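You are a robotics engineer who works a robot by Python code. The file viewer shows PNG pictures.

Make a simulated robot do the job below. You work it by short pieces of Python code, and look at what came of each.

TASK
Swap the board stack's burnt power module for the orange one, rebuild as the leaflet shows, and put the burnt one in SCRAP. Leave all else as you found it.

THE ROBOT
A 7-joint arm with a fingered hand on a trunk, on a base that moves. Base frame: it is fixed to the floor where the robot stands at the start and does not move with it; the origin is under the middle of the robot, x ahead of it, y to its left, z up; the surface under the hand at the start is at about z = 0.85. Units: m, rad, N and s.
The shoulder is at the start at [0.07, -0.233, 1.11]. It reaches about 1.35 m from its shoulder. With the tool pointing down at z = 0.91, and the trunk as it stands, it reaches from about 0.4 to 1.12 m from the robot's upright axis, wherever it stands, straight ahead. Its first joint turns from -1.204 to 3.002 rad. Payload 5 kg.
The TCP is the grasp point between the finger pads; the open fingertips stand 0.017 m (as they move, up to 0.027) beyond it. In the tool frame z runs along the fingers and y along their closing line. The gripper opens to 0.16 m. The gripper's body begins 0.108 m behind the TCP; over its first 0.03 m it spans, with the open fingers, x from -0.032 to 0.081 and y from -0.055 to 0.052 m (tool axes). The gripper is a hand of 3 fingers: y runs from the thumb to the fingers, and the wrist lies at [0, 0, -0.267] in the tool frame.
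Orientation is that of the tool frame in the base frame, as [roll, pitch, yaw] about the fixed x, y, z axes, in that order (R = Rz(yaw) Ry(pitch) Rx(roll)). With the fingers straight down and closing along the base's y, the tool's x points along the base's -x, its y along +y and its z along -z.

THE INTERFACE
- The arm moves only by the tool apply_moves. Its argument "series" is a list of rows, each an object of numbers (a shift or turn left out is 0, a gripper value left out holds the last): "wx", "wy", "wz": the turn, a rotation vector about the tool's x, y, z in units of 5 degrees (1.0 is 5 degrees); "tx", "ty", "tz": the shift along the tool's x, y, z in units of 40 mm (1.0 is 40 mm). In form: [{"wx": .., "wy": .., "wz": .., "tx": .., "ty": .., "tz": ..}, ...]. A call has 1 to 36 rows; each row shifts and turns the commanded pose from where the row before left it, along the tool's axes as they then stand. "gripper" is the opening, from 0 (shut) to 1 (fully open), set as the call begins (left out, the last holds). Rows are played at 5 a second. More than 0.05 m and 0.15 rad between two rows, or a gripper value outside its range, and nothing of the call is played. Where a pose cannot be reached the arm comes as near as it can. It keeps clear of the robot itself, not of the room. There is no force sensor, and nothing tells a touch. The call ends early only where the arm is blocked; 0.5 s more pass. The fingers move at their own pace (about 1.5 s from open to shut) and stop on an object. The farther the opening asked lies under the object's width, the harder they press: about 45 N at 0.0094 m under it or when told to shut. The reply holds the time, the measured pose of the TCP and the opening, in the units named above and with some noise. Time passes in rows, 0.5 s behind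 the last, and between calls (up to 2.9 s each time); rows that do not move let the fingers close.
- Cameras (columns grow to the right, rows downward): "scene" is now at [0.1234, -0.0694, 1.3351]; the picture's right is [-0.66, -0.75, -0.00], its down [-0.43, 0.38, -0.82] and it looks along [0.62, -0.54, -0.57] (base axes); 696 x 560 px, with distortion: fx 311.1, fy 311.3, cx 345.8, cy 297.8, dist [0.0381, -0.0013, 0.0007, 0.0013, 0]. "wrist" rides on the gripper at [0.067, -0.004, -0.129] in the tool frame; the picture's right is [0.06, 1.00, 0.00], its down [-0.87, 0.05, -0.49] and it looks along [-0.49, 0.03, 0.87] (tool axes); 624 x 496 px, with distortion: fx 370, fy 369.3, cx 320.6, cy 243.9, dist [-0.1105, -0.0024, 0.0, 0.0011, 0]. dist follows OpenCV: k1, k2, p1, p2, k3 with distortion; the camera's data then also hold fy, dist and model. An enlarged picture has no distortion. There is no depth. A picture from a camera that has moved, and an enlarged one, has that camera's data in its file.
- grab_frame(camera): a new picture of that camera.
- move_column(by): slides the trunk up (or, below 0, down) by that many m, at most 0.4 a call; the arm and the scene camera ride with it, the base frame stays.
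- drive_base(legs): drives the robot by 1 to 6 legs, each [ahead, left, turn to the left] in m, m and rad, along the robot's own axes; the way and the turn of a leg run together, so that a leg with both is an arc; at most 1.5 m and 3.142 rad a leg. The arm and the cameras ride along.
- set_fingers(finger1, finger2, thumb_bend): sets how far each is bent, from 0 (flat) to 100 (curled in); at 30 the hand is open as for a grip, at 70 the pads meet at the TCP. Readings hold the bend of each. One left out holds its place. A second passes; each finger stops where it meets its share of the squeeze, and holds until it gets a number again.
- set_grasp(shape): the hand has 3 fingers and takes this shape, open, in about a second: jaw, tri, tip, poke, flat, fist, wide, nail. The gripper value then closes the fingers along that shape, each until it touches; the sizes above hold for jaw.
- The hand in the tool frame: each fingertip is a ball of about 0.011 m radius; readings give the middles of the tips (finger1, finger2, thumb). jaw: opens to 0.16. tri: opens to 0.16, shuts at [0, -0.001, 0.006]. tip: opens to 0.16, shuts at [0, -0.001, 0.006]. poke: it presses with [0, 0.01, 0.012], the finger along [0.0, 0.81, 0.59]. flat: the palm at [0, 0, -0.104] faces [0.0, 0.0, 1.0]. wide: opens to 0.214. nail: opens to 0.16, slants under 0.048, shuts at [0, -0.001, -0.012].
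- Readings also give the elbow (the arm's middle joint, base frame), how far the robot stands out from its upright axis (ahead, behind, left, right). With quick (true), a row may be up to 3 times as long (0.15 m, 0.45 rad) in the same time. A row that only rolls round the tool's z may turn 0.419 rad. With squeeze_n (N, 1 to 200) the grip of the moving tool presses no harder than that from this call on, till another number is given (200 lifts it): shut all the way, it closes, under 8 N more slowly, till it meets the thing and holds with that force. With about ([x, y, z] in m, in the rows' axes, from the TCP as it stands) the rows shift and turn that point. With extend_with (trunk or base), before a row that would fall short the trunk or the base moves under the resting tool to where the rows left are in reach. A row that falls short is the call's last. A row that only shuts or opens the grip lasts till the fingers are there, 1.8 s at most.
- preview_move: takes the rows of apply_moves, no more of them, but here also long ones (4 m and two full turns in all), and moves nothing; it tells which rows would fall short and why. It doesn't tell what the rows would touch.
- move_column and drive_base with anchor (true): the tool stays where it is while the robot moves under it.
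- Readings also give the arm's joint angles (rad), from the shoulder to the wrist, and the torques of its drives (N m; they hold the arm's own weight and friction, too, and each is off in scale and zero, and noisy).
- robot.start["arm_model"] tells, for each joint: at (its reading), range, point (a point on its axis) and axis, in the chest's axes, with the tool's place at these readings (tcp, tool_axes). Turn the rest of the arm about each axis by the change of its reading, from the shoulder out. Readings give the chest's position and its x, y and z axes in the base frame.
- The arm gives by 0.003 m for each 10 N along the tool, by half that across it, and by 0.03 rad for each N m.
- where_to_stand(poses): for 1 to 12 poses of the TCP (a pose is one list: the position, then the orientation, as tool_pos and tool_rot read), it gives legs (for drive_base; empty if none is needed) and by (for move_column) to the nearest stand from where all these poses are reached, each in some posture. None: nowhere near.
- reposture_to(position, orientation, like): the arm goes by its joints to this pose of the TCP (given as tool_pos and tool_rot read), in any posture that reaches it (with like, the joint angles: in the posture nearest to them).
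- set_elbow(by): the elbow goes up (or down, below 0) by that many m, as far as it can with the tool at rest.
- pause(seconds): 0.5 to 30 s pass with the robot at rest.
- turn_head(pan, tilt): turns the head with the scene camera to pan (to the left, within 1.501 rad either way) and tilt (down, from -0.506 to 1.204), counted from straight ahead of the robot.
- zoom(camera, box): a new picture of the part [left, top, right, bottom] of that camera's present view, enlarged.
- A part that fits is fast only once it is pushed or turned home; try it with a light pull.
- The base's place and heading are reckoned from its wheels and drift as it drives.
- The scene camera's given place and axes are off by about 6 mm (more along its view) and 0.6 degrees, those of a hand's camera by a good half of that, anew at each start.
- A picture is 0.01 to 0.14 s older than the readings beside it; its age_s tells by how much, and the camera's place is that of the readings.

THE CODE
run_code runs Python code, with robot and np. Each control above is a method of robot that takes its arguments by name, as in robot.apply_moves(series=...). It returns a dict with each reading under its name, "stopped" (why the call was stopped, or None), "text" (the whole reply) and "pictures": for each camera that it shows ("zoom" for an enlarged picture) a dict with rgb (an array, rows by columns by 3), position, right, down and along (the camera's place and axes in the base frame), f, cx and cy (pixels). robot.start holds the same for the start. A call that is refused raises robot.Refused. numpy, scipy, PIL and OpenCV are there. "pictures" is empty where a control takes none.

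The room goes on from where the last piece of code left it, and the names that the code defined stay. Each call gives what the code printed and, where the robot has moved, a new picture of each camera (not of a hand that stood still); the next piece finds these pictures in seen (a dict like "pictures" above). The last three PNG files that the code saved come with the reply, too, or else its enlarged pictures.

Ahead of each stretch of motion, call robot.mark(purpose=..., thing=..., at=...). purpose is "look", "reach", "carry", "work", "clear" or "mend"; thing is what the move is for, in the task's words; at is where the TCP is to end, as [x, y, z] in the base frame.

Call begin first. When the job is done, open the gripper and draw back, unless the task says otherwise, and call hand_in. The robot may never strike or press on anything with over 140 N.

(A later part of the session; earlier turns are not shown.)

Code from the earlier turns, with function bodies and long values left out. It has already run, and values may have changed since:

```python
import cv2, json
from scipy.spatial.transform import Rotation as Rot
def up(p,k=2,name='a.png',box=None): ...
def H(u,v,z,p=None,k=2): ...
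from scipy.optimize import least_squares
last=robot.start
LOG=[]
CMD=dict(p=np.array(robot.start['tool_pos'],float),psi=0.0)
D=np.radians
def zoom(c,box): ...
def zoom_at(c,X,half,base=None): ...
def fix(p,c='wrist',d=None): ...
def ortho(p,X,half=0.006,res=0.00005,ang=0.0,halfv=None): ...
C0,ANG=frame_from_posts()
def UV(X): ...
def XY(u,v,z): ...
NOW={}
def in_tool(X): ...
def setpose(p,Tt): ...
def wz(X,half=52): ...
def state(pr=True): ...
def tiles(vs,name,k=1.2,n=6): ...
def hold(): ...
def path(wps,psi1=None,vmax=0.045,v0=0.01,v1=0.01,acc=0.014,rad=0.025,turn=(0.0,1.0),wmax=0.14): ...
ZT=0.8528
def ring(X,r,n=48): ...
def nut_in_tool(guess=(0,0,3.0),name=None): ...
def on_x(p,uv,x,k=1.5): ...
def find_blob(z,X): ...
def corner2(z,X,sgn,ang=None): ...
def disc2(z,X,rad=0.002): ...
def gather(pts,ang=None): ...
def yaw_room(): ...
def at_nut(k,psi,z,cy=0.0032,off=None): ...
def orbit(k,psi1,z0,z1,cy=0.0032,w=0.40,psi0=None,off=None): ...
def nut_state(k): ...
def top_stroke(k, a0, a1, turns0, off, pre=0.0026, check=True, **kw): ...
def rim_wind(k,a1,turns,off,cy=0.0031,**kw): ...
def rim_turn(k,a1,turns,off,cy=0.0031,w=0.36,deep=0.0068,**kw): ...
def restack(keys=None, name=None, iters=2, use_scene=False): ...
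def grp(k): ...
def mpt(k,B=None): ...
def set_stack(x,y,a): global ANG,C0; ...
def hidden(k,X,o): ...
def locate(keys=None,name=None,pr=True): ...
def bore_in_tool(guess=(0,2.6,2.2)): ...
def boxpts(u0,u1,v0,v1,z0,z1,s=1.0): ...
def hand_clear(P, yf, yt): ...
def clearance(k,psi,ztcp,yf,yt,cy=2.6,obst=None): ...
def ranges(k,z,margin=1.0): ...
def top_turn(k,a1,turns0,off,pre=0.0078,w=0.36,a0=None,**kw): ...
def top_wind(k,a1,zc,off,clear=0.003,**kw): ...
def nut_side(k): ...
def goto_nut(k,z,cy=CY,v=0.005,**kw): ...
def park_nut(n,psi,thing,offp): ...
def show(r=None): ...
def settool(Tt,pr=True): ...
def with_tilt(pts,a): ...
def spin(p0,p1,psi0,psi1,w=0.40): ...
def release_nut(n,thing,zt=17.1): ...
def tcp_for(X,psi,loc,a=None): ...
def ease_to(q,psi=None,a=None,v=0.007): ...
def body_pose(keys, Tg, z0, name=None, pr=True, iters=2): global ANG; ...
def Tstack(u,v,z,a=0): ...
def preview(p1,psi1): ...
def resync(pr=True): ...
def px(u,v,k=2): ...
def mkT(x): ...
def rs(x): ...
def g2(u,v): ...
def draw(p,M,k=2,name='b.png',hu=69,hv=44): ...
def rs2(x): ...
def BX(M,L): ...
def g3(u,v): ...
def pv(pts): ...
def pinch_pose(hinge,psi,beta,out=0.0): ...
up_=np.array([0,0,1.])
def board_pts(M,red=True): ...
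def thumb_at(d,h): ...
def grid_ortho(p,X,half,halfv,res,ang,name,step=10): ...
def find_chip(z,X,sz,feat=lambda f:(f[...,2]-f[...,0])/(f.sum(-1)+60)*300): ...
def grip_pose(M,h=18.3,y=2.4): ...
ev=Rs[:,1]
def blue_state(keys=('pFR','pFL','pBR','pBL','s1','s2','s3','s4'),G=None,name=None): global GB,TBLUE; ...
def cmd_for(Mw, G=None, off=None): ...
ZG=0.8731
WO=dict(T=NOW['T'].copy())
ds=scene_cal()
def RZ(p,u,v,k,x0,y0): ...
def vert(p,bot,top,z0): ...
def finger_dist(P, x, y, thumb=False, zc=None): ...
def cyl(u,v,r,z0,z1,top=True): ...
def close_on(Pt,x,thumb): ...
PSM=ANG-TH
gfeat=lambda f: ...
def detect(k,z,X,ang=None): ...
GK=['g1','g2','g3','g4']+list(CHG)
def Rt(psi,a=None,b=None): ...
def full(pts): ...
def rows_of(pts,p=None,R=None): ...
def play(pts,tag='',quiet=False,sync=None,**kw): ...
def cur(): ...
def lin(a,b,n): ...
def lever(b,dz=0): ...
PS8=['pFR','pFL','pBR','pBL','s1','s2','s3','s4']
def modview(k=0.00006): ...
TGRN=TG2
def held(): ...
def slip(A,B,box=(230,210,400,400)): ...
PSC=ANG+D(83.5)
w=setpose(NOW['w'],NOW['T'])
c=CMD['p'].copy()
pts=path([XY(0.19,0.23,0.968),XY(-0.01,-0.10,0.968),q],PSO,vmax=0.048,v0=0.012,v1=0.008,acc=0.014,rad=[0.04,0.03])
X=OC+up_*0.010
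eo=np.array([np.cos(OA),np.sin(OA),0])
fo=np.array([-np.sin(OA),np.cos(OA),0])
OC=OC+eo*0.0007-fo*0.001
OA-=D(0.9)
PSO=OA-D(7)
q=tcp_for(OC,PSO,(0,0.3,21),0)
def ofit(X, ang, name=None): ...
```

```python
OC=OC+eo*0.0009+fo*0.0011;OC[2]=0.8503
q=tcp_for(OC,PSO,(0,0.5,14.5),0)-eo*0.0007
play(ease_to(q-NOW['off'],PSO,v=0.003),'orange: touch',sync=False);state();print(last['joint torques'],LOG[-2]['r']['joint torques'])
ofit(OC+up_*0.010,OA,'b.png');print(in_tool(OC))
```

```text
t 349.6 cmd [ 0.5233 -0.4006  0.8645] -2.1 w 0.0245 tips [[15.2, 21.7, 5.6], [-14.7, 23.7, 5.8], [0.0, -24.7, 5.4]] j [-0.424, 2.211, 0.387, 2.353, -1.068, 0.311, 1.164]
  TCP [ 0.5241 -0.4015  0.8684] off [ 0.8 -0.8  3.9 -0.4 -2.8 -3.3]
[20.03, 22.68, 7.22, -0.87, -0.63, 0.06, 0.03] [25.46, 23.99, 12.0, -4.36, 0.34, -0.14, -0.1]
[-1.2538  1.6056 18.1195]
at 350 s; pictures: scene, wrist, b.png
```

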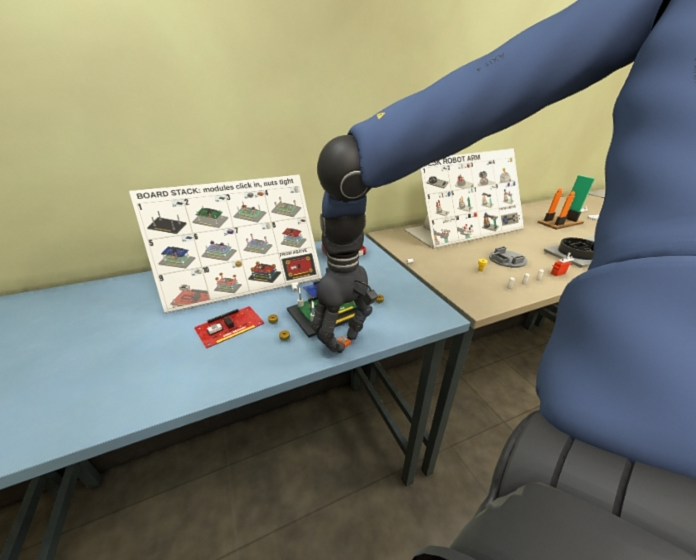

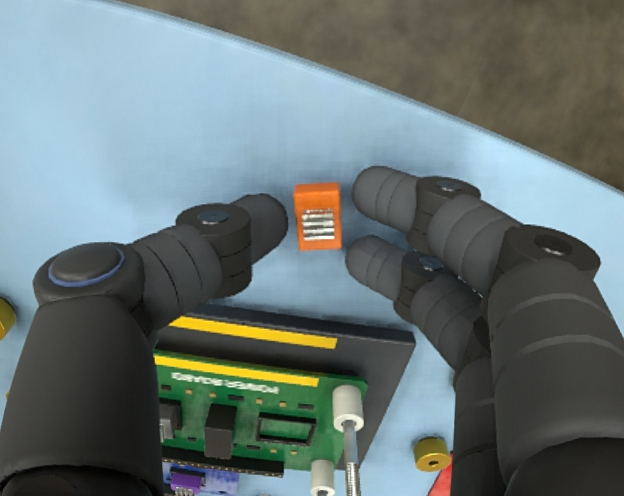

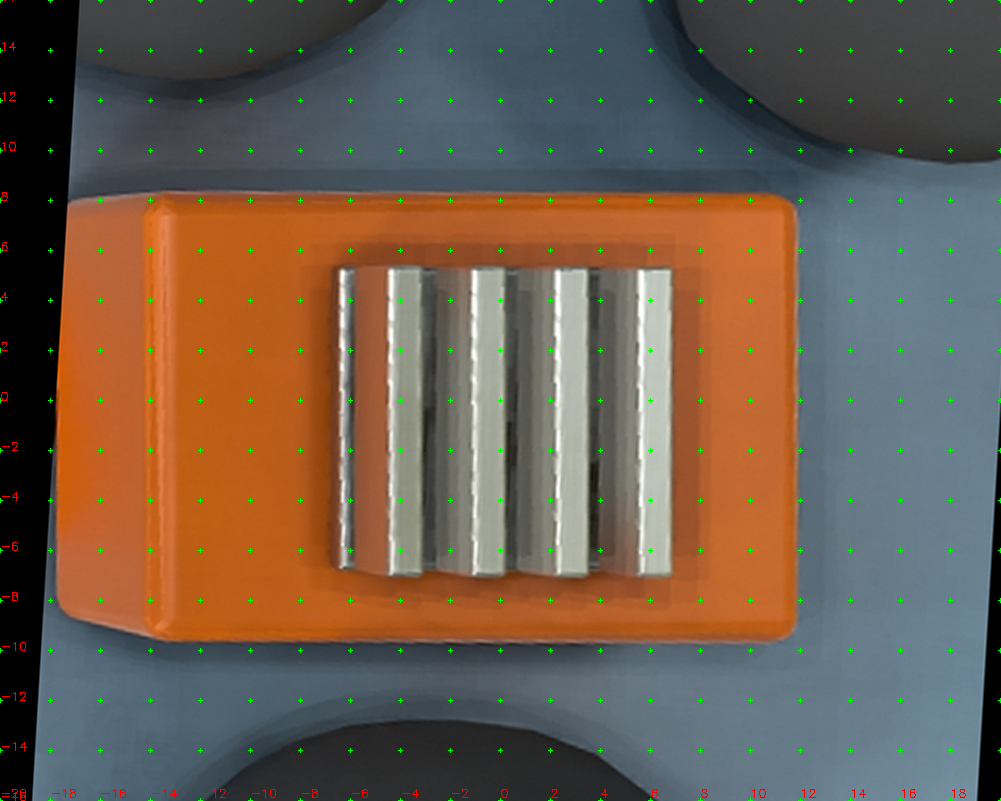

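```python
def tool_pic(box):
    return setpose(zoom('wrist',box),np.eye(4))
def sil_points(z,score,th,step=6):
    g=cv2.GaussianBlur(score(z['rgb'].astype(np.float32)).astype(np.float32),(0,0),1.2);m=(g>th).astype(np.uint8)
    m=cv2.morphologyEx(m,cv2.MORPH_OPEN,np.ones((5,5),np.uint8));cs,_=cv2.findContours(m,cv2.RETR_EXTERNAL,cv2.CHAIN_APPROX_NONE)
    c=max(cs,key=cv2.contourArea)[::step,0].astype(float);h,w=m.shape
    return c[(c[:,0]>2)&(c[:,1]>2)&(c[:,0]<w-3)&(c[:,1]<h-3)]
def rays_of(z,c):
    d=((c[:,0]-z['cx'])/z['f'])[:,None]*z['right']+((c[:,1]-z['cy'])/z['f'])[:,None]*z['down']+z['along'];return np.array(z['position'])*1000,d/np.linalg.norm(d,axis=1)[:,None]
def fit_sdf(o,d,sdf,x0,sig,span=22):
    def M(x): return Rot.from_rotvec(np.radians(x[3:6])).as_matrix(),x[:3]
    def res(x):
        R,t=M(x);t0=d@(t-o);lo,hi=t0-span,t0+span
        for it in range(4):
            ts=lo[:,None]+(hi-lo)[:,None]*np.linspace(0,1,13);v=sdf((o+ts[...,None]*d[:,None]-t)@R);k=v.argmin(1);b=ts[np.arange(len(k)),k];w=(hi-lo)/12;lo,hi=b-w,b+w
        return np.concatenate([v.min(1)/0.06,(x-x0)/sig])
    s=least_squares(res,x0,loss='soft_l1',diff_step=None);s=least_squares(res,s.x,loss='cauchy')
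    return s.x,np.mean(np.abs(s.fun[:-6])<2)
def box_sdf(h,r):
    def f(P): q=np.abs(P)-(np.array(h)-r);return np.linalg.norm(np.maximum(q,0),axis=-1)+np.minimum(q.max(-1),0)-r
    return f
OX=np.array([0,1.0,13.0,0,0,-7.])
def orange_in_tool(pr=True):
    global OX
    z=tool_pic([262,168,378,260]);c=sil_points(z,lambda f:(f[...,0]-f[...,2])/(f[...,0]+f[...,2]+20),0.22)
    o,d=rays_of(z,c);x0=OX.copy();x0[3:5]=0
    OX,inl=fit_sdf(o,d,box_sdf((13,9,5),0.8),x0,np.array([3,3,3,2.0,2.0,5]))
    if pr: print('  orange in tool',OX.round(2),'inl %.2f'%inl,'t',last['t'])
    return z['rgb']
V=[orange_in_tool()]
play(hold(),'orange: close',gripper=0.0,squeeze_n=12);V.append(orange_in_tool())
robot.mark(purpose='carry',thing='orange module',at=(NOW['p']+up_*0.01).tolist())
c=CMD['p'].copy()
play([(c+up_*z,PSO) for z in (0.002,0.005,0.009,0.014)],'orange: lift',sync=False,squeeze_n=3);V.append(orange_in_tool())
tiles(V,'a.png',0.8,3)
```

```text
orange in tool [ 0.06  0.86 12.57 -1.36 -4.05 -7.54] inl 0.92 t 349.6
t 350.3 cmd [ 0.5233 -0.4006  0.8645] -2.1 w 0.0153 tips [[14.0, 16.1, 5.7], [-15.3, 17.4, 6.0], [-0.3, -20.2, 4.8]] j [-0.424, 2.213, 0.386, 2.354, -1.07, 0.309, 1.164]
  orange in tool [ 0.39 -0.12 12.34 -0.03 -3.43 -1.2 ] inl 0.73 t 350.3
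t 351.5 cmd [ 0.5233 -0.4006  0.8785] -2.1 w 0.0159 tips [[14.0, 16.1, 5.7], [-15.3, 17.4, 6.0], [-0.1, -20.3, 4.0]] j [-0.405, 2.217, 0.391, 2.354, -1.077, 0.332, 1.166]
  orange in tool [ 0.3  -0.11 12.28 -0.14 -4.09 -0.61] inl 0.70 t 351.5
at 352 s; pictures: scene, wrist, a.png
```

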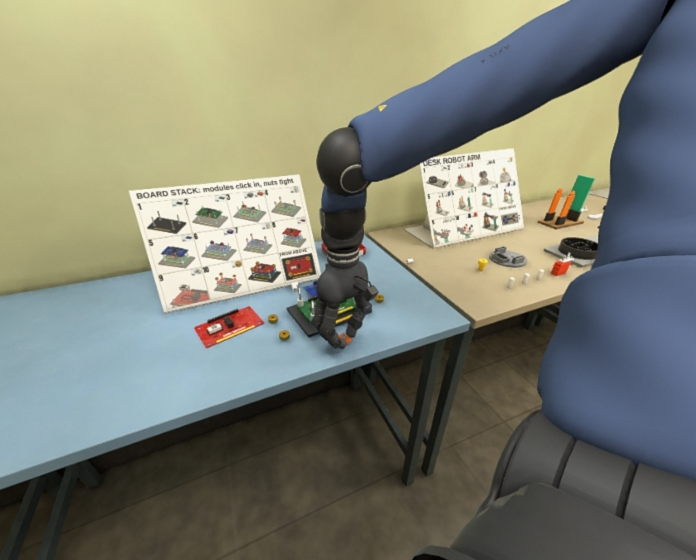

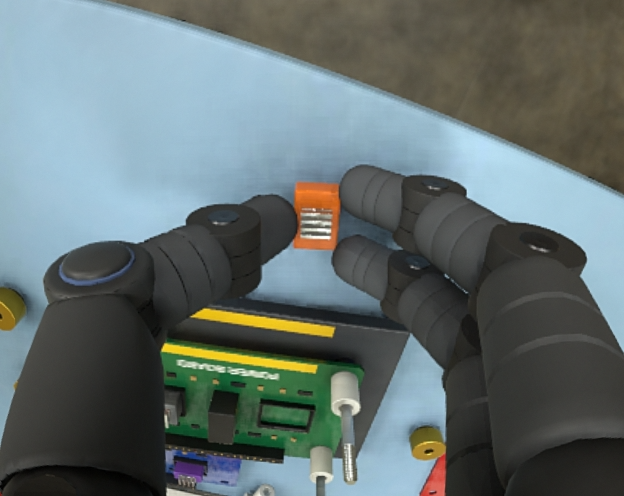

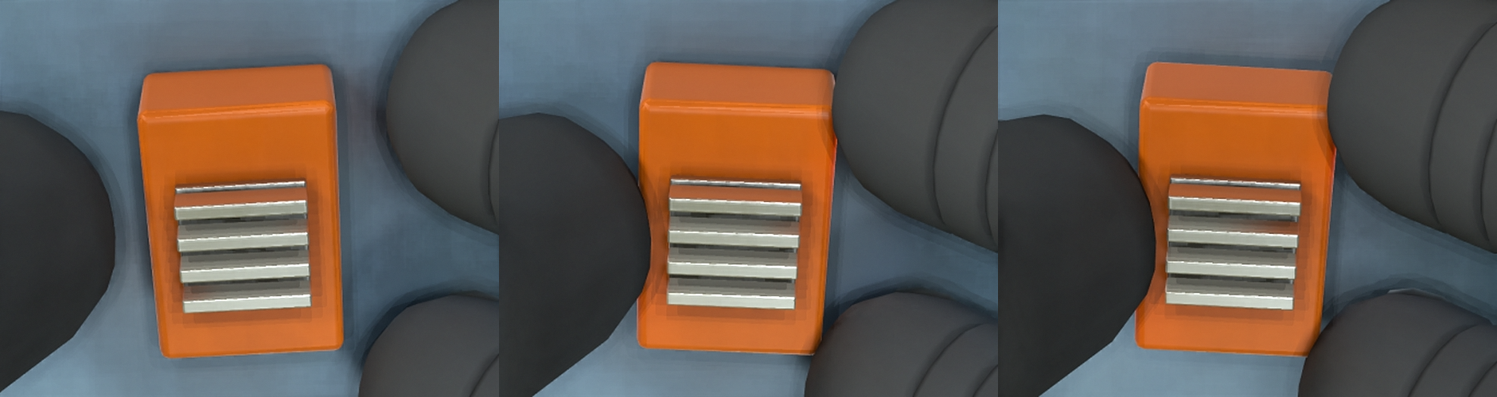

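```python
SK=BX(TGRN,(-34,0,0));SK[2]=ZG+0.0002;PSI_=ANG-D(5)
q=tcp_for(SK,PSI_,(0.2,0,0),0)+up_*0.034
robot.mark(purpose='carry',thing='orange module to its socket',at=(q-up_*0.014).tolist())
off=np.array([-0.0002,0.0001,0.0012]);c=CMD['p'].copy()
hi1=c.copy();hi1[2]=0.962;hi2=q-off;hi2[2]=0.962
pts=path([hi1,hi2,q-off],PSI_,vmax=0.024,v0=0.006,v1=0.004,acc=0.006,rad=[0.025,0.012],turn=(0.03,0.78),wmax=0.125)
print(len(pts),[UV(e[0]).round(0).tolist() for e in pts])
play(pts,'orange: carry',sync=False);state();locate(PS8)
TGRN=body_pose(GK,TGRN,10.04);V=[orange_in_tool()];print(in_tool(BX(TGRN,(-34,0,0))))
up(wz(SK+up_*0.015,110),1.5,'a.png')
```

```text
19 [[-30.0, -123.0, 887.0], [-30.0, -123.0, 900.0], [-30.0, -123.0, 913.0], [-30.0, -123.0, 926.0], [-30.0, -123.0, 939.0], [-30.0, -120.0, 951.0], [-31.0, -111.0, 960.0], [-31.0, -98.0, 962.0], [-31.0, -85.0, 962.0], [-31.0, -72.0, 962.0], [-32.0, -59.0, 962.0], [-32.0, -46.0, 962.0], [-32.0, -33.0, 962.0], [-33.0, -20.0, 962.0], [-33.0, -7.0, 961.0], [-33.0, -0.0, 944.0], [-33.0, -0.0, 926.0], [-33.0, -0.0, 913.0], [-33.0, -0.0, 906.0]]
t 355.7 cmd [ 0.645  -0.4166  0.9061] -103.7 w 0.0159 tips [[14.0, 16.1, 5.7], [-15.3, 17.4, 6.0], [-0.1, -20.3, 4.0]] j [-0.565, 2.295, 0.511, 2.072, -1.11, 0.419, 2.794]
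  TCP [ 0.6461 -0.4156  0.9049] off [ 1.1  1.1 -1.2 -3.3 -3.6  0.9]
  feats pFR pFL pBL s1 s2 s3 s4 (0 dropped) max 0.04 shift [-0.4483 -0.2396  0.3312  0.4773 -0.846   0.84  ] {'r': [-0.6, -0.8, 0.2], 'b': [-0.3, -0.3, 1.7], 'g': [0.1, -0.2, 2.7]}
  TCP [ 0.6456 -0.4158  0.9052] off [ 0.6  0.8 -0.9 -2.8 -4.4  1.8]
  board g1 g2 g3 g4 d0 d4 d5 d6 d7 d14 d15 | uvz [  0.83  -0.69 873.19] rot deg [ 0.11  0.03 -0.02] sd [0.11 0.05 0.21] [0.12 0.16 0.06] | in tool [-34.61   2.08  32.07]
  orange in tool [ 1.13 -0.37 10.95  0.8  -2.79 -0.77] inl 0.69 t 355.7
[-0.7283 -0.8077 31.9809]
at 356 s; pictures: scene, wrist, a.png
```

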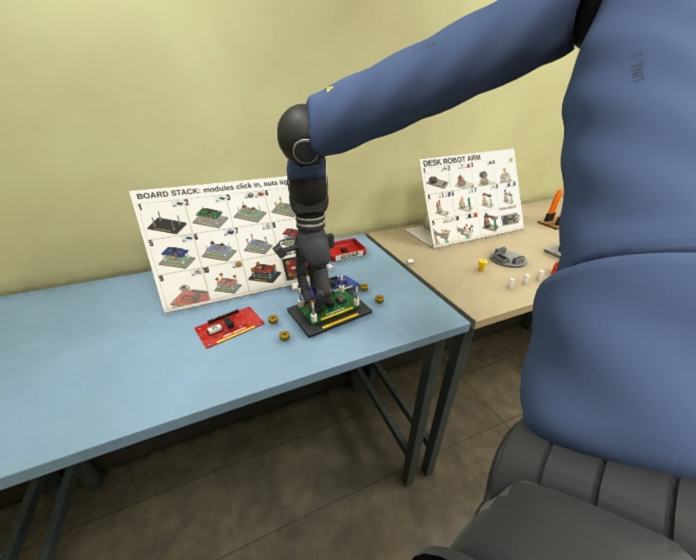

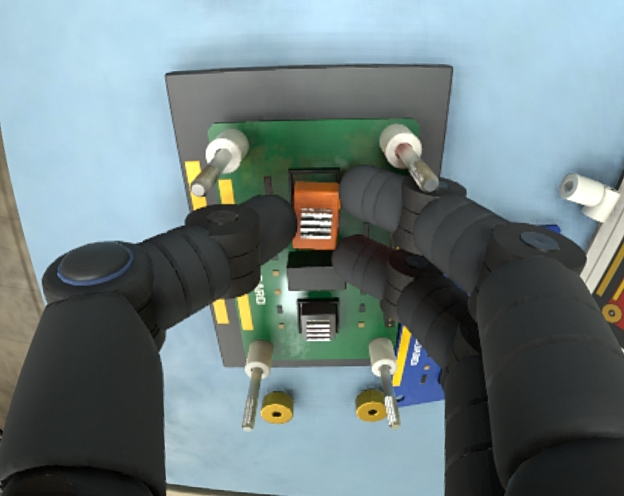

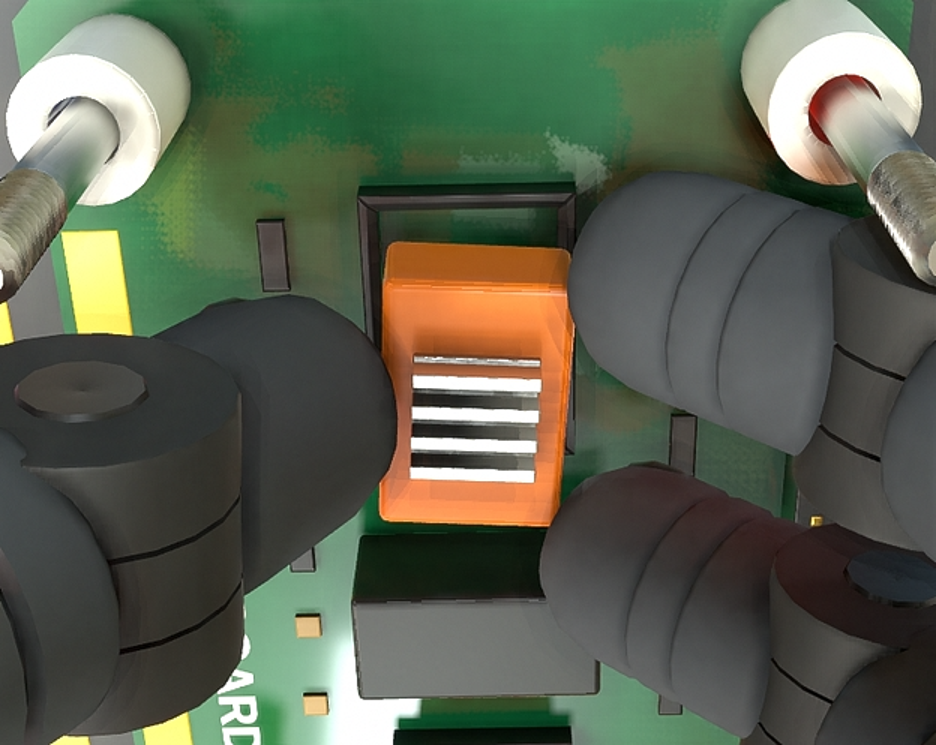

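```python
SK=BX(TGRN,(-34,0,0))
def aim(X,loc):
    # command that brings the base-frame point X to loc (mm) in the tool, at the present attitude
    return CMD['p']+NOW['R']@((in_tool(X)-np.array(loc))/1000)
play(ease_to(aim(SK,(0.2,-0.2,23)),v=0.004),'orange: lower',sync=False);state();locate(PS8)
TGRN=body_pose(GK,TGRN,10.04);orange_in_tool();SK=BX(TGRN,(-34,0,0));print(in_tool(SK))
up(wz(SK+up_*0.010,80),1.5,'a.png')
```

```text
t 356.7 cmd [ 0.6442 -0.4174  0.8971] -103.7 w 0.0159 tips [[14.0, 16.1, 5.7], [-15.3, 17.4, 6.0], [-0.1, -20.3, 4.0]] j [-0.576, 2.29, 0.508, 2.073, -1.103, 0.405, 2.794]
  TCP [ 0.6454 -0.4168  0.8967] off [ 1.2  0.6 -0.4 -2.1 -4.6  1.5]
  feats pFR pFL s1 s2 s3 s4 (0 dropped) max 0.04 shift [-0.2276 -0.5012 -0.1327 -0.1505 -0.1593  0.2232] {'r': [-0.6, -0.8, 0.2], 'b': [-0.3, -0.3, 1.7], 'g': [0.1, -0.2, 2.7]}
  TCP [ 0.6452 -0.4173  0.8965] off [ 1.   0.1 -0.6 -2.3 -4.8  1.8]
  board g1 g2 g3 g4 d4 d5 d6 d7 d13 d14 d15 | uvz [  0.76  -0.64 873.3 ] rot deg [ 0.04  0.09 -0.05] sd [0.1  0.05 0.18] [0.12 0.16 0.07] | in tool [-32.99   2.21  23.29]
  orange in tool [ 2.1  -0.46  8.97  1.12  0.87 -0.74] inl 0.35 t 356.7
[ 0.8907 -0.6675 23.1825]
at 357 s; pictures: scene, wrist, a.png
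```

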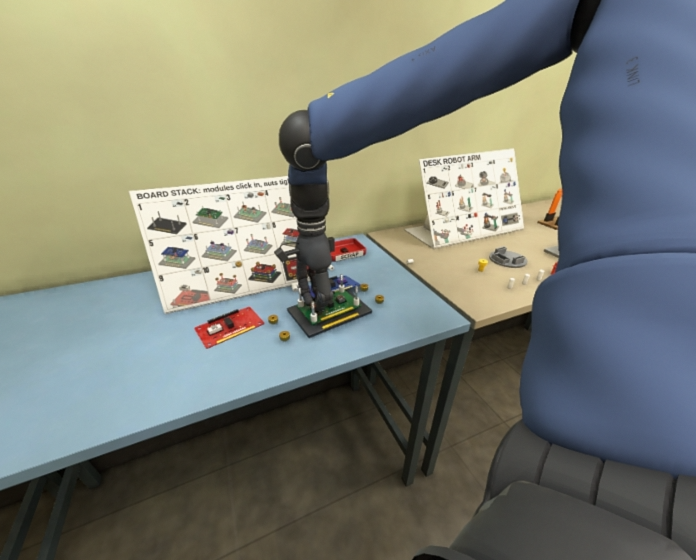

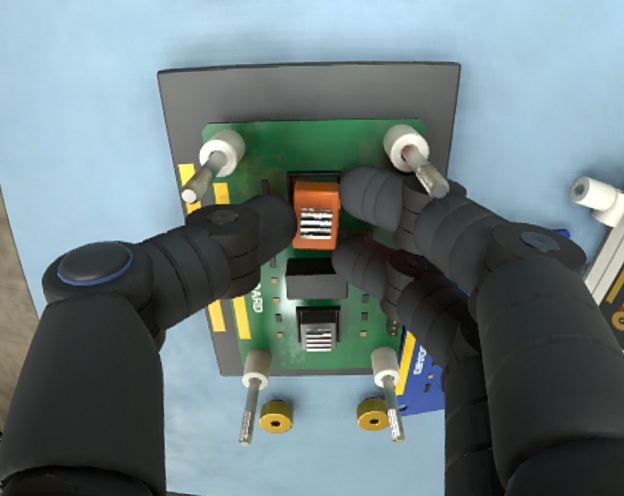

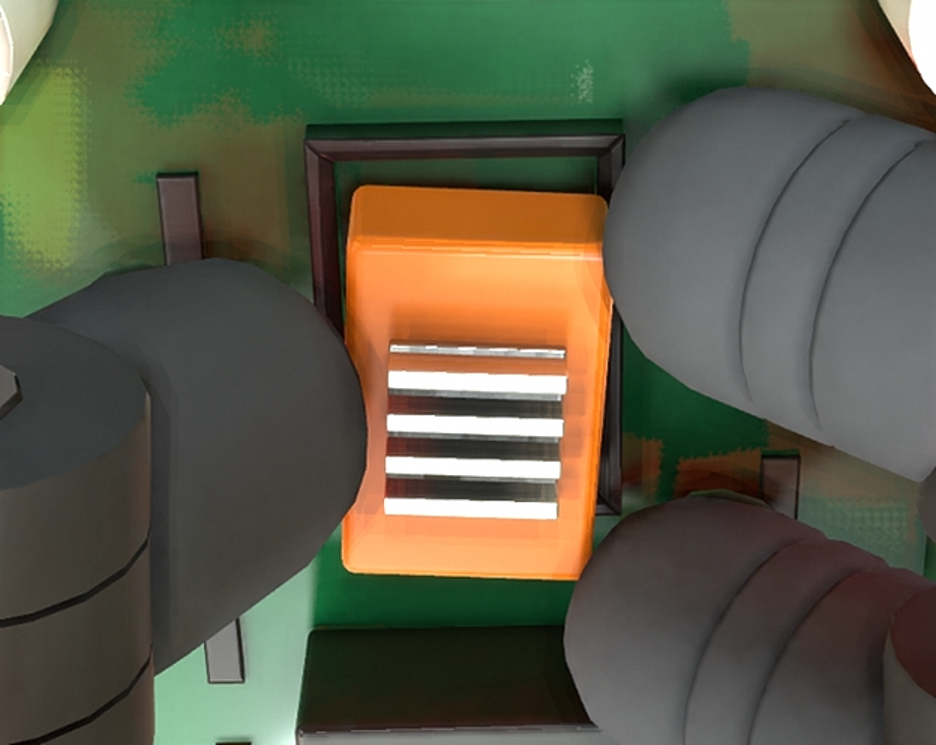

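```python
play(ease_to(aim(SK,(0.1,0.0,19.3)),PSI_+D(1.2),v=0.0015),'orange: seat',sync=False);state();locate(PS8)
TGRN=body_pose(GK,TGRN,10.04);SK=BX(TGRN,(-34,0,0));print(in_tool(SK),last['joint torques'])
V=[modview()]
up(V[0],1.5,'a.png');up(wz(SK+up_*0.010,80),1.5,'b.png')
```

```text
t 358.0 cmd [ 0.6438 -0.4165  0.8932] -102.5 w 0.0162 tips [[14.0, 16.1, 5.7], [-15.3, 17.4, 6.0], [-0.1, -20.3, 4.0]] j [-0.578, 2.288, 0.504, 2.073, -1.1, 0.408, 2.777]
  TCP [ 0.6444 -0.417   0.8941] off [ 0.7 -0.5  0.8  4.2  0.2 -3.4]
  feats pFL s1 s2 s3 s4 (0 dropped) max 0.05 shift [-0.4144 -0.1576  0.1909 -0.7922 -0.109   0.3514] {'r': [-0.6, -0.8, 0.2], 'b': [-0.3, -0.3, 1.7], 'g': [0.1, -0.2, 2.7]}
  TCP [ 0.644  -0.4172  0.8942] off [ 0.2 -0.7  1.   3.4  0.1 -3. ]
  board g1 g2 g3 g4 d4 d5 d6 d7 d13 d14 d15 | uvz [  0.72  -0.75 873.35] rot deg [ 0.07  0.11 -0.04] sd [0.1  0.05 0.18] [0.12 0.16 0.07] | in tool [-32.95   2.89  20.79]
[ 0.9654  0.5554 20.8414] [31.05, 20.47, 13.14, -5.22, -0.17, 0.1, 0.19]
at 358 s; pictures: scene, wrist, a.png, b.png
```

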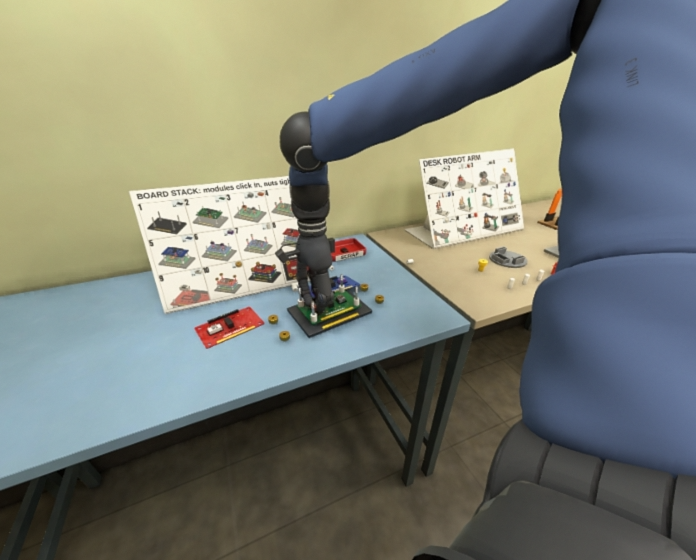

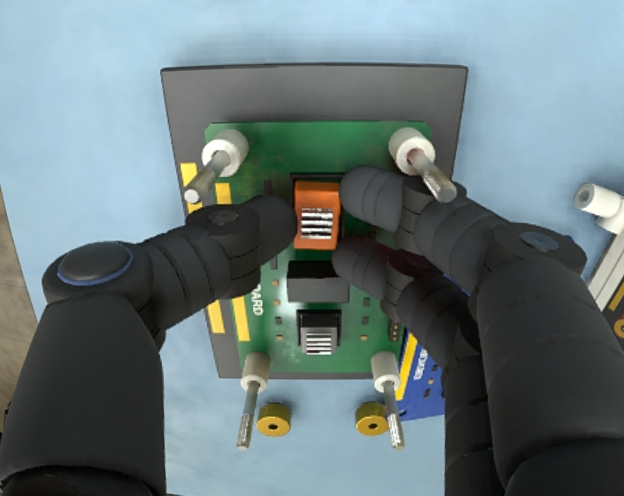

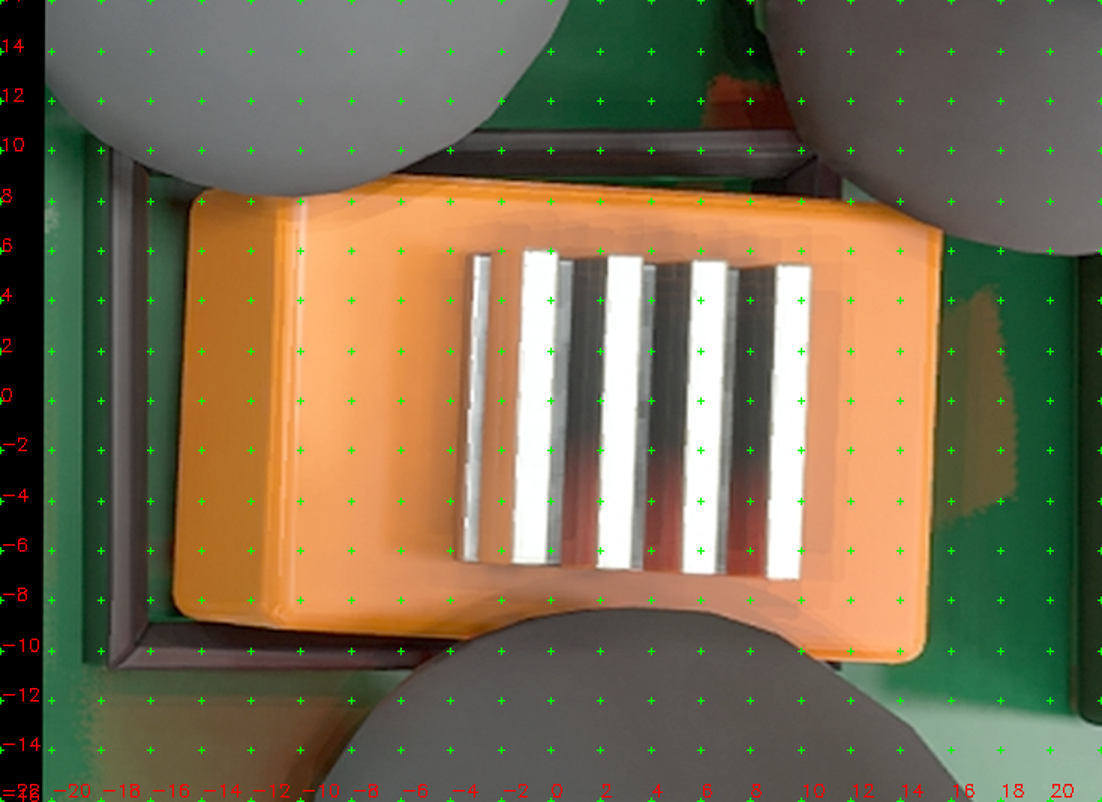

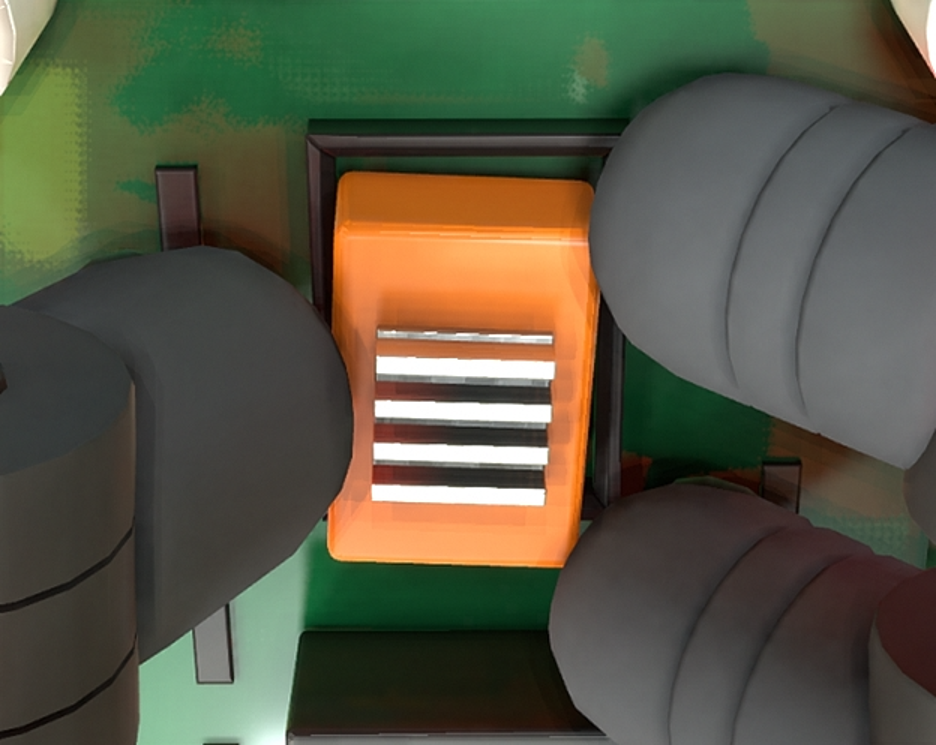

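```python
play(ease_to(aim(SK,(-0.1,-0.6,18.3)),CMD['psi']+D(0.5),v=0.0015),'orange: seat 2',sync=False);state();locate(PS8)
TGRN=body_pose(GK,TGRN,10.04);SK=BX(TGRN,(-34,0,0));print(in_tool(SK),last['joint torques'])
V=[modview()]
up(V[0],1.5,'a.png');up(wz(SK+up_*0.010,150),1.5,'b.png')
```

```text
t 358.9 cmd [ 0.6451 -0.4157  0.8907] -102.0 w 0.0163 tips [[14.0, 16.1, 5.7], [-15.3, 17.4, 6.0], [-0.1, -20.3, 4.0]] j [-0.583, 2.29, 0.504, 2.072, -1.094, 0.403, 2.77]
  TCP [ 0.6454 -0.4163  0.8915] off [ 0.3 -0.6  0.8  4.1 -1.  -3.7]
  feats pFL s1 s2 s3 s4 (0 dropped) max 0.03 shift [-0.5641 -0.6075 -0.13   -0.6128  0.2804  0.0368] {'r': [-0.6, -0.8, 0.2], 'b': [-0.3, -0.3, 1.7], 'g': [0.1, -0.2, 2.7]}
  TCP [ 0.6449 -0.4169  0.8914] off [-0.3 -1.2  0.7  3.5 -0.7 -3.7]
  board g1 g2 g3 g4 d4 d5 d6 d7 d13 d14 d15 | uvz [  0.72  -0.77 873.37] rot deg [ 0.05  0.05 -0.05] sd [0.1  0.05 0.17] [0.12 0.15 0.07] | in tool [-33.45   1.81  17.87]
[ 0.4844 -0.2402 17.9653] [31.65, 20.24, 13.08, -3.19, 0.05, 0.43, -0.06]
at 359 s; pictures: scene, wrist, a.png, b.png
```

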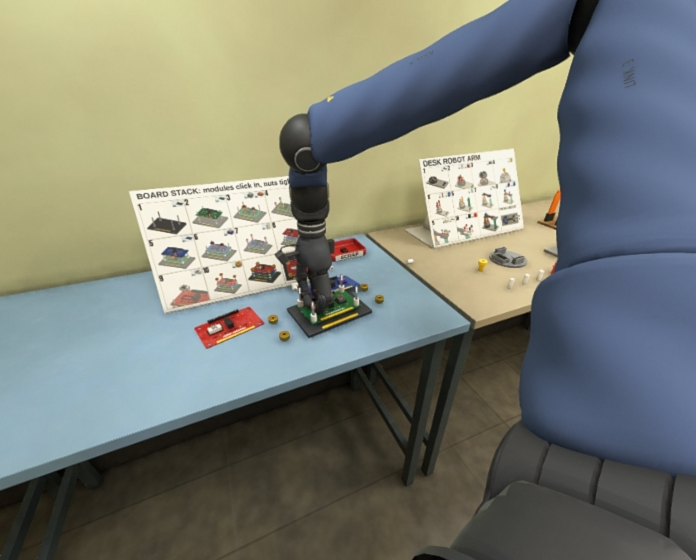

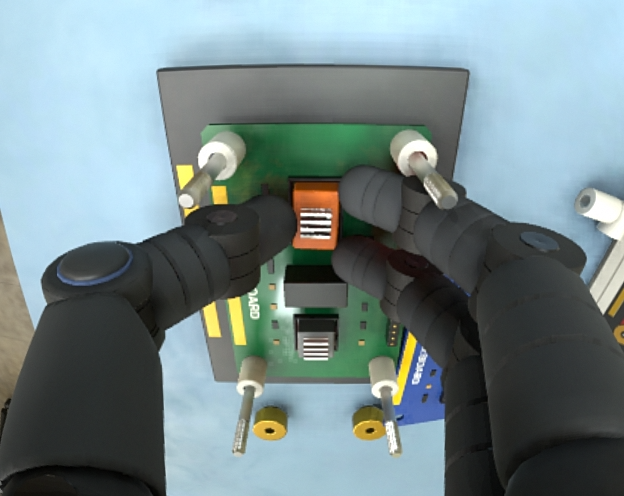

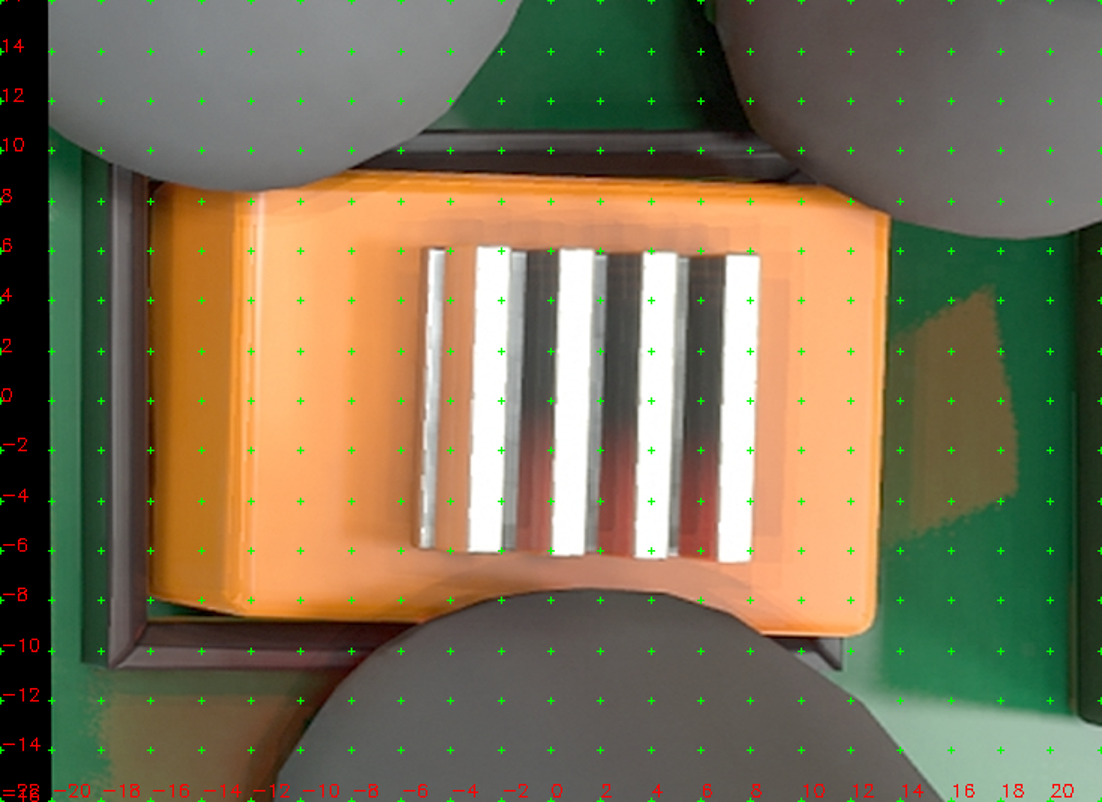

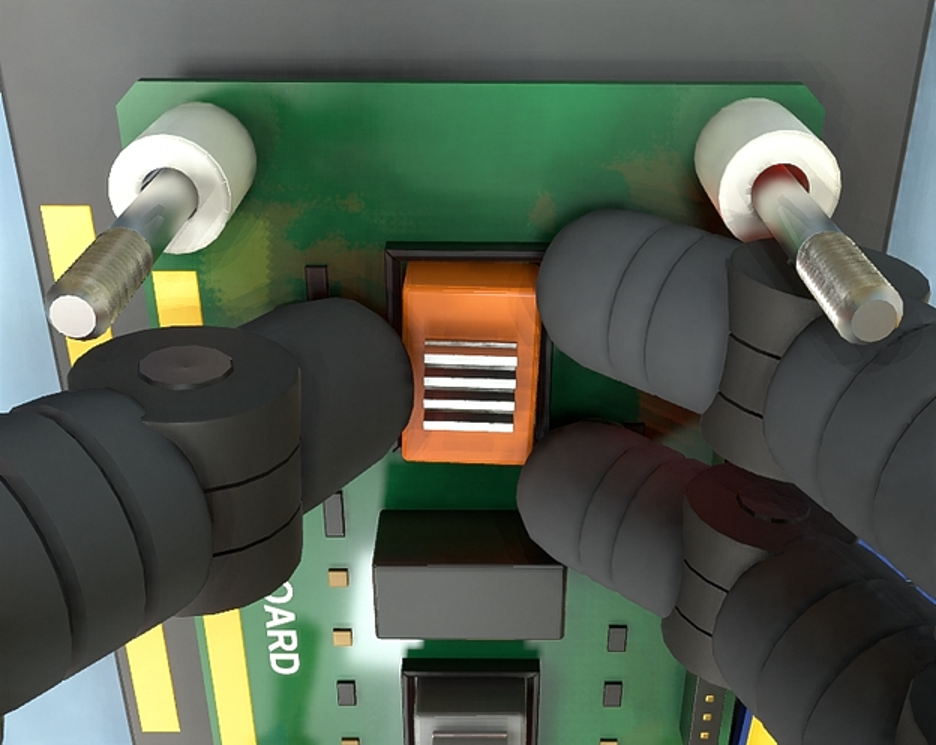

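```python
robot.mark(purpose='work',thing='orange module: press it home',at=(SK+up_*0.032+ev*0.026).tolist())
c=cur();AP=D(-8)
def thumb_on(h):
    # thumb's lowest point over the module's middle, h above the board
    return (tcp_for(SK+up_*h,PSM,(0,-26.0,17.5),AP)-np.array([0,0,0.001]),PSM,AP,0)
a_=(c[0]+up_*0.021,PSM,0,0)
play(hold()+[(c[0]+up_*0.002,c[1]-D(2),0,0),(c[0]+up_*0.007,PSM+D(2),0,0),(c[0]+up_*0.015,PSM,0,0),a_],'orange: let go',sync=False,gripper=0.023/0.16,squeeze_n=30)
V=[modview()];TGRN=body_pose(GK,TGRN,10.04);SK=BX(TGRN,(-34,0,0))
play(lin(cur(),thumb_on(0.020),4),'orange: thumb over',sync=False);V.append(modview());print(in_tool(SK+up_*0.014))
tiles(V,'a.png',1.0,2);up(fix(zoom_at('scene',SK+up_*0.02,58),d=ds),1.5,'c.png')
```

```text
t 360.7 cmd [ 0.6451 -0.4157  0.9117] -109.7 w 0.0242 tips [[14.6, 22.0, 6.4], [-15.0, 22.6, 5.0], [-0.4, -22.4, 3.8]] j [-0.559, 2.292, 0.517, 2.068, -1.119, 0.428, 2.889]
  board g1 g2 g3 g4 d0 d4 d5 d6 d7 d14 d15 | uvz [  0.82  -0.82 873.22] rot deg [ 0.06  0.03 -0.02] sd [0.1  0.06 0.21] [0.13 0.17 0.06] | in tool [-33.97   5.39  37.61]
t 361.9 cmd [ 0.6666 -0.4242  0.9132] -109.7 w 0.0244 tips [[14.6, 22.0, 6.4], [-15.0, 22.6, 5.0], [-0.4, -22.4, 3.8]] j [-0.541, 2.281, 0.513, 2.101, -1.098, 0.291, 2.923]
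[  0.5102 -26.1264  23.3178]
at 362 s; pictures: scene, wrist, a.png, c.png
```

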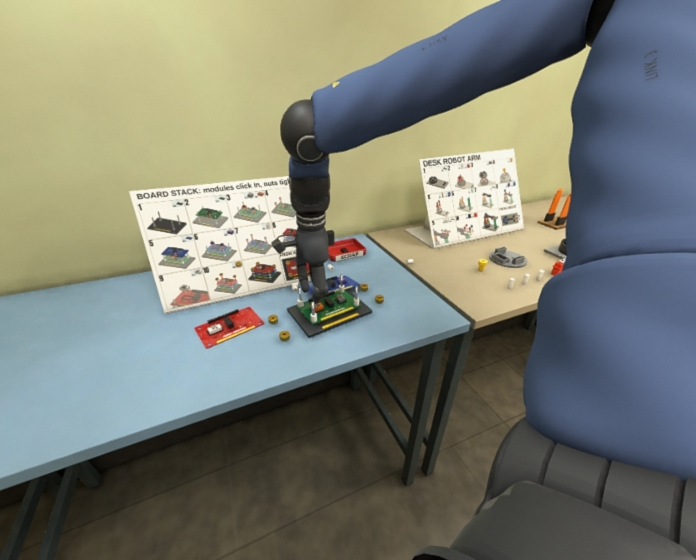

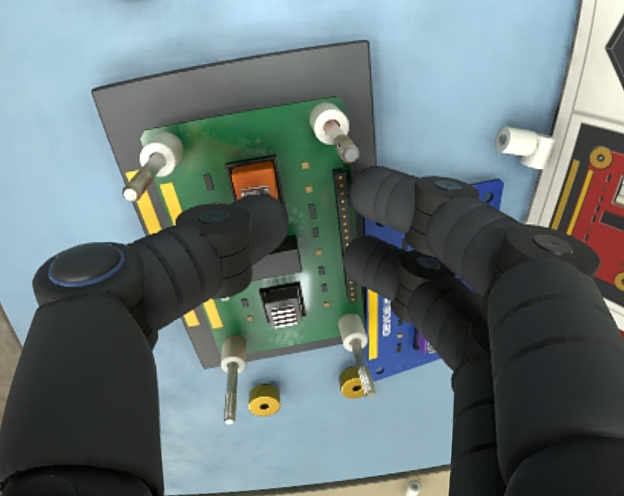

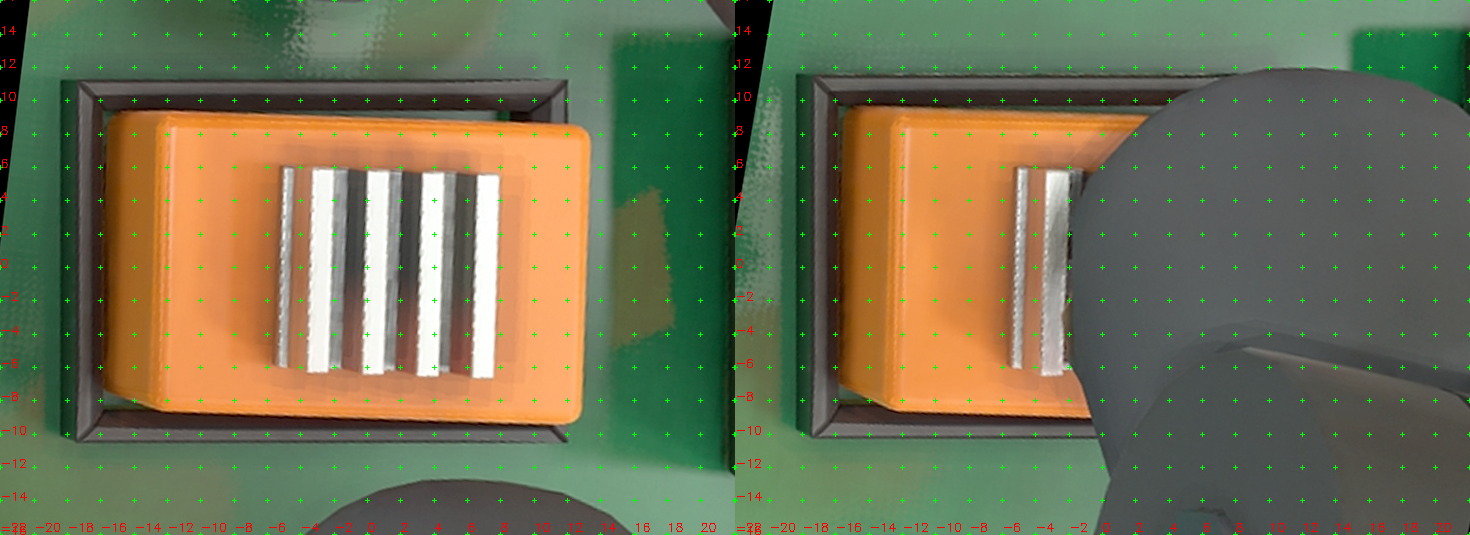

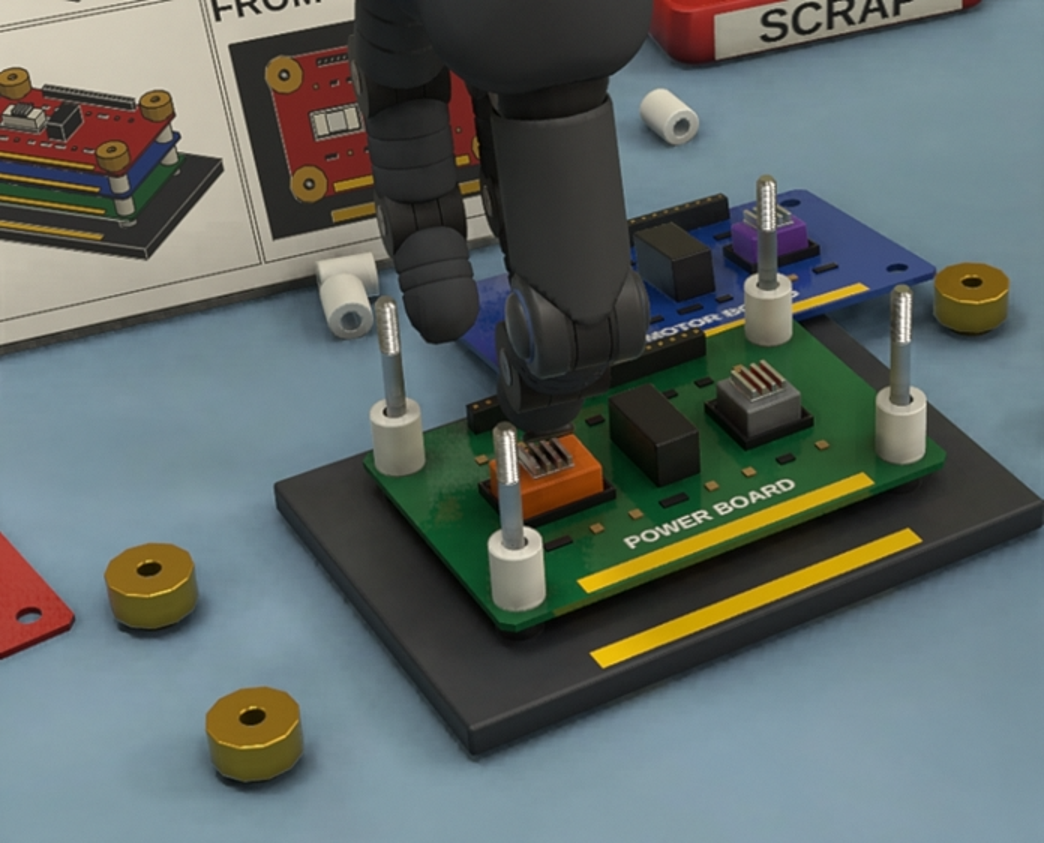

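```python
c=cur()
play([(c[0]-up_*z,*c[1:]) for z in (0.003,0.0055,0.008,0.0105,0.013,0.013)],'orange: press',sync=False);V=[modview()];print(in_tool(SK+up_*0.014),NOW['off'],last['joint torques'])
play([(c[0]-up_*z,*c[1:]) for z in (0.009,0.004,0.0)],'orange: off',sync=False,quiet=True);V.append(modview())
TGRN=body_pose(GK,TGRN,10.04)
tiles(V,'a.png',1.0,2);up(fix(zoom_at('scene',SK+up_*0.02,58),d=ds),1.5,'c.png')
```

```text
t 363.5 cmd [ 0.6666 -0.4242  0.9002] -109.7 w 0.0231 tips [[14.6, 22.0, 6.4], [-15.0, 22.6, 5.0], [-0.4, -20.3, 4.6]] j [-0.553, 2.278, 0.51, 2.093, -1.086, 0.291, 2.915]
[ -0.1399 -25.8669  18.1643] [0.     0.0001 0.0084] [21.04, 19.52, 6.57, -3.61, 0.78, -0.59, -0.12]
  board g1 g2 g3 g4 d0 d6 d7 d8 d9 d10 d11 d12 d13 d14 d15 | uvz [  0.44  -0.65 873.22] rot deg [ 0.02  0.07 -0.04] sd [0.06 0.02 0.11] [0.1  0.09 0.04] | in tool [-32.05 -21.92  38.13]
at 365 s; pictures: scene, wrist, a.png, c.png
```

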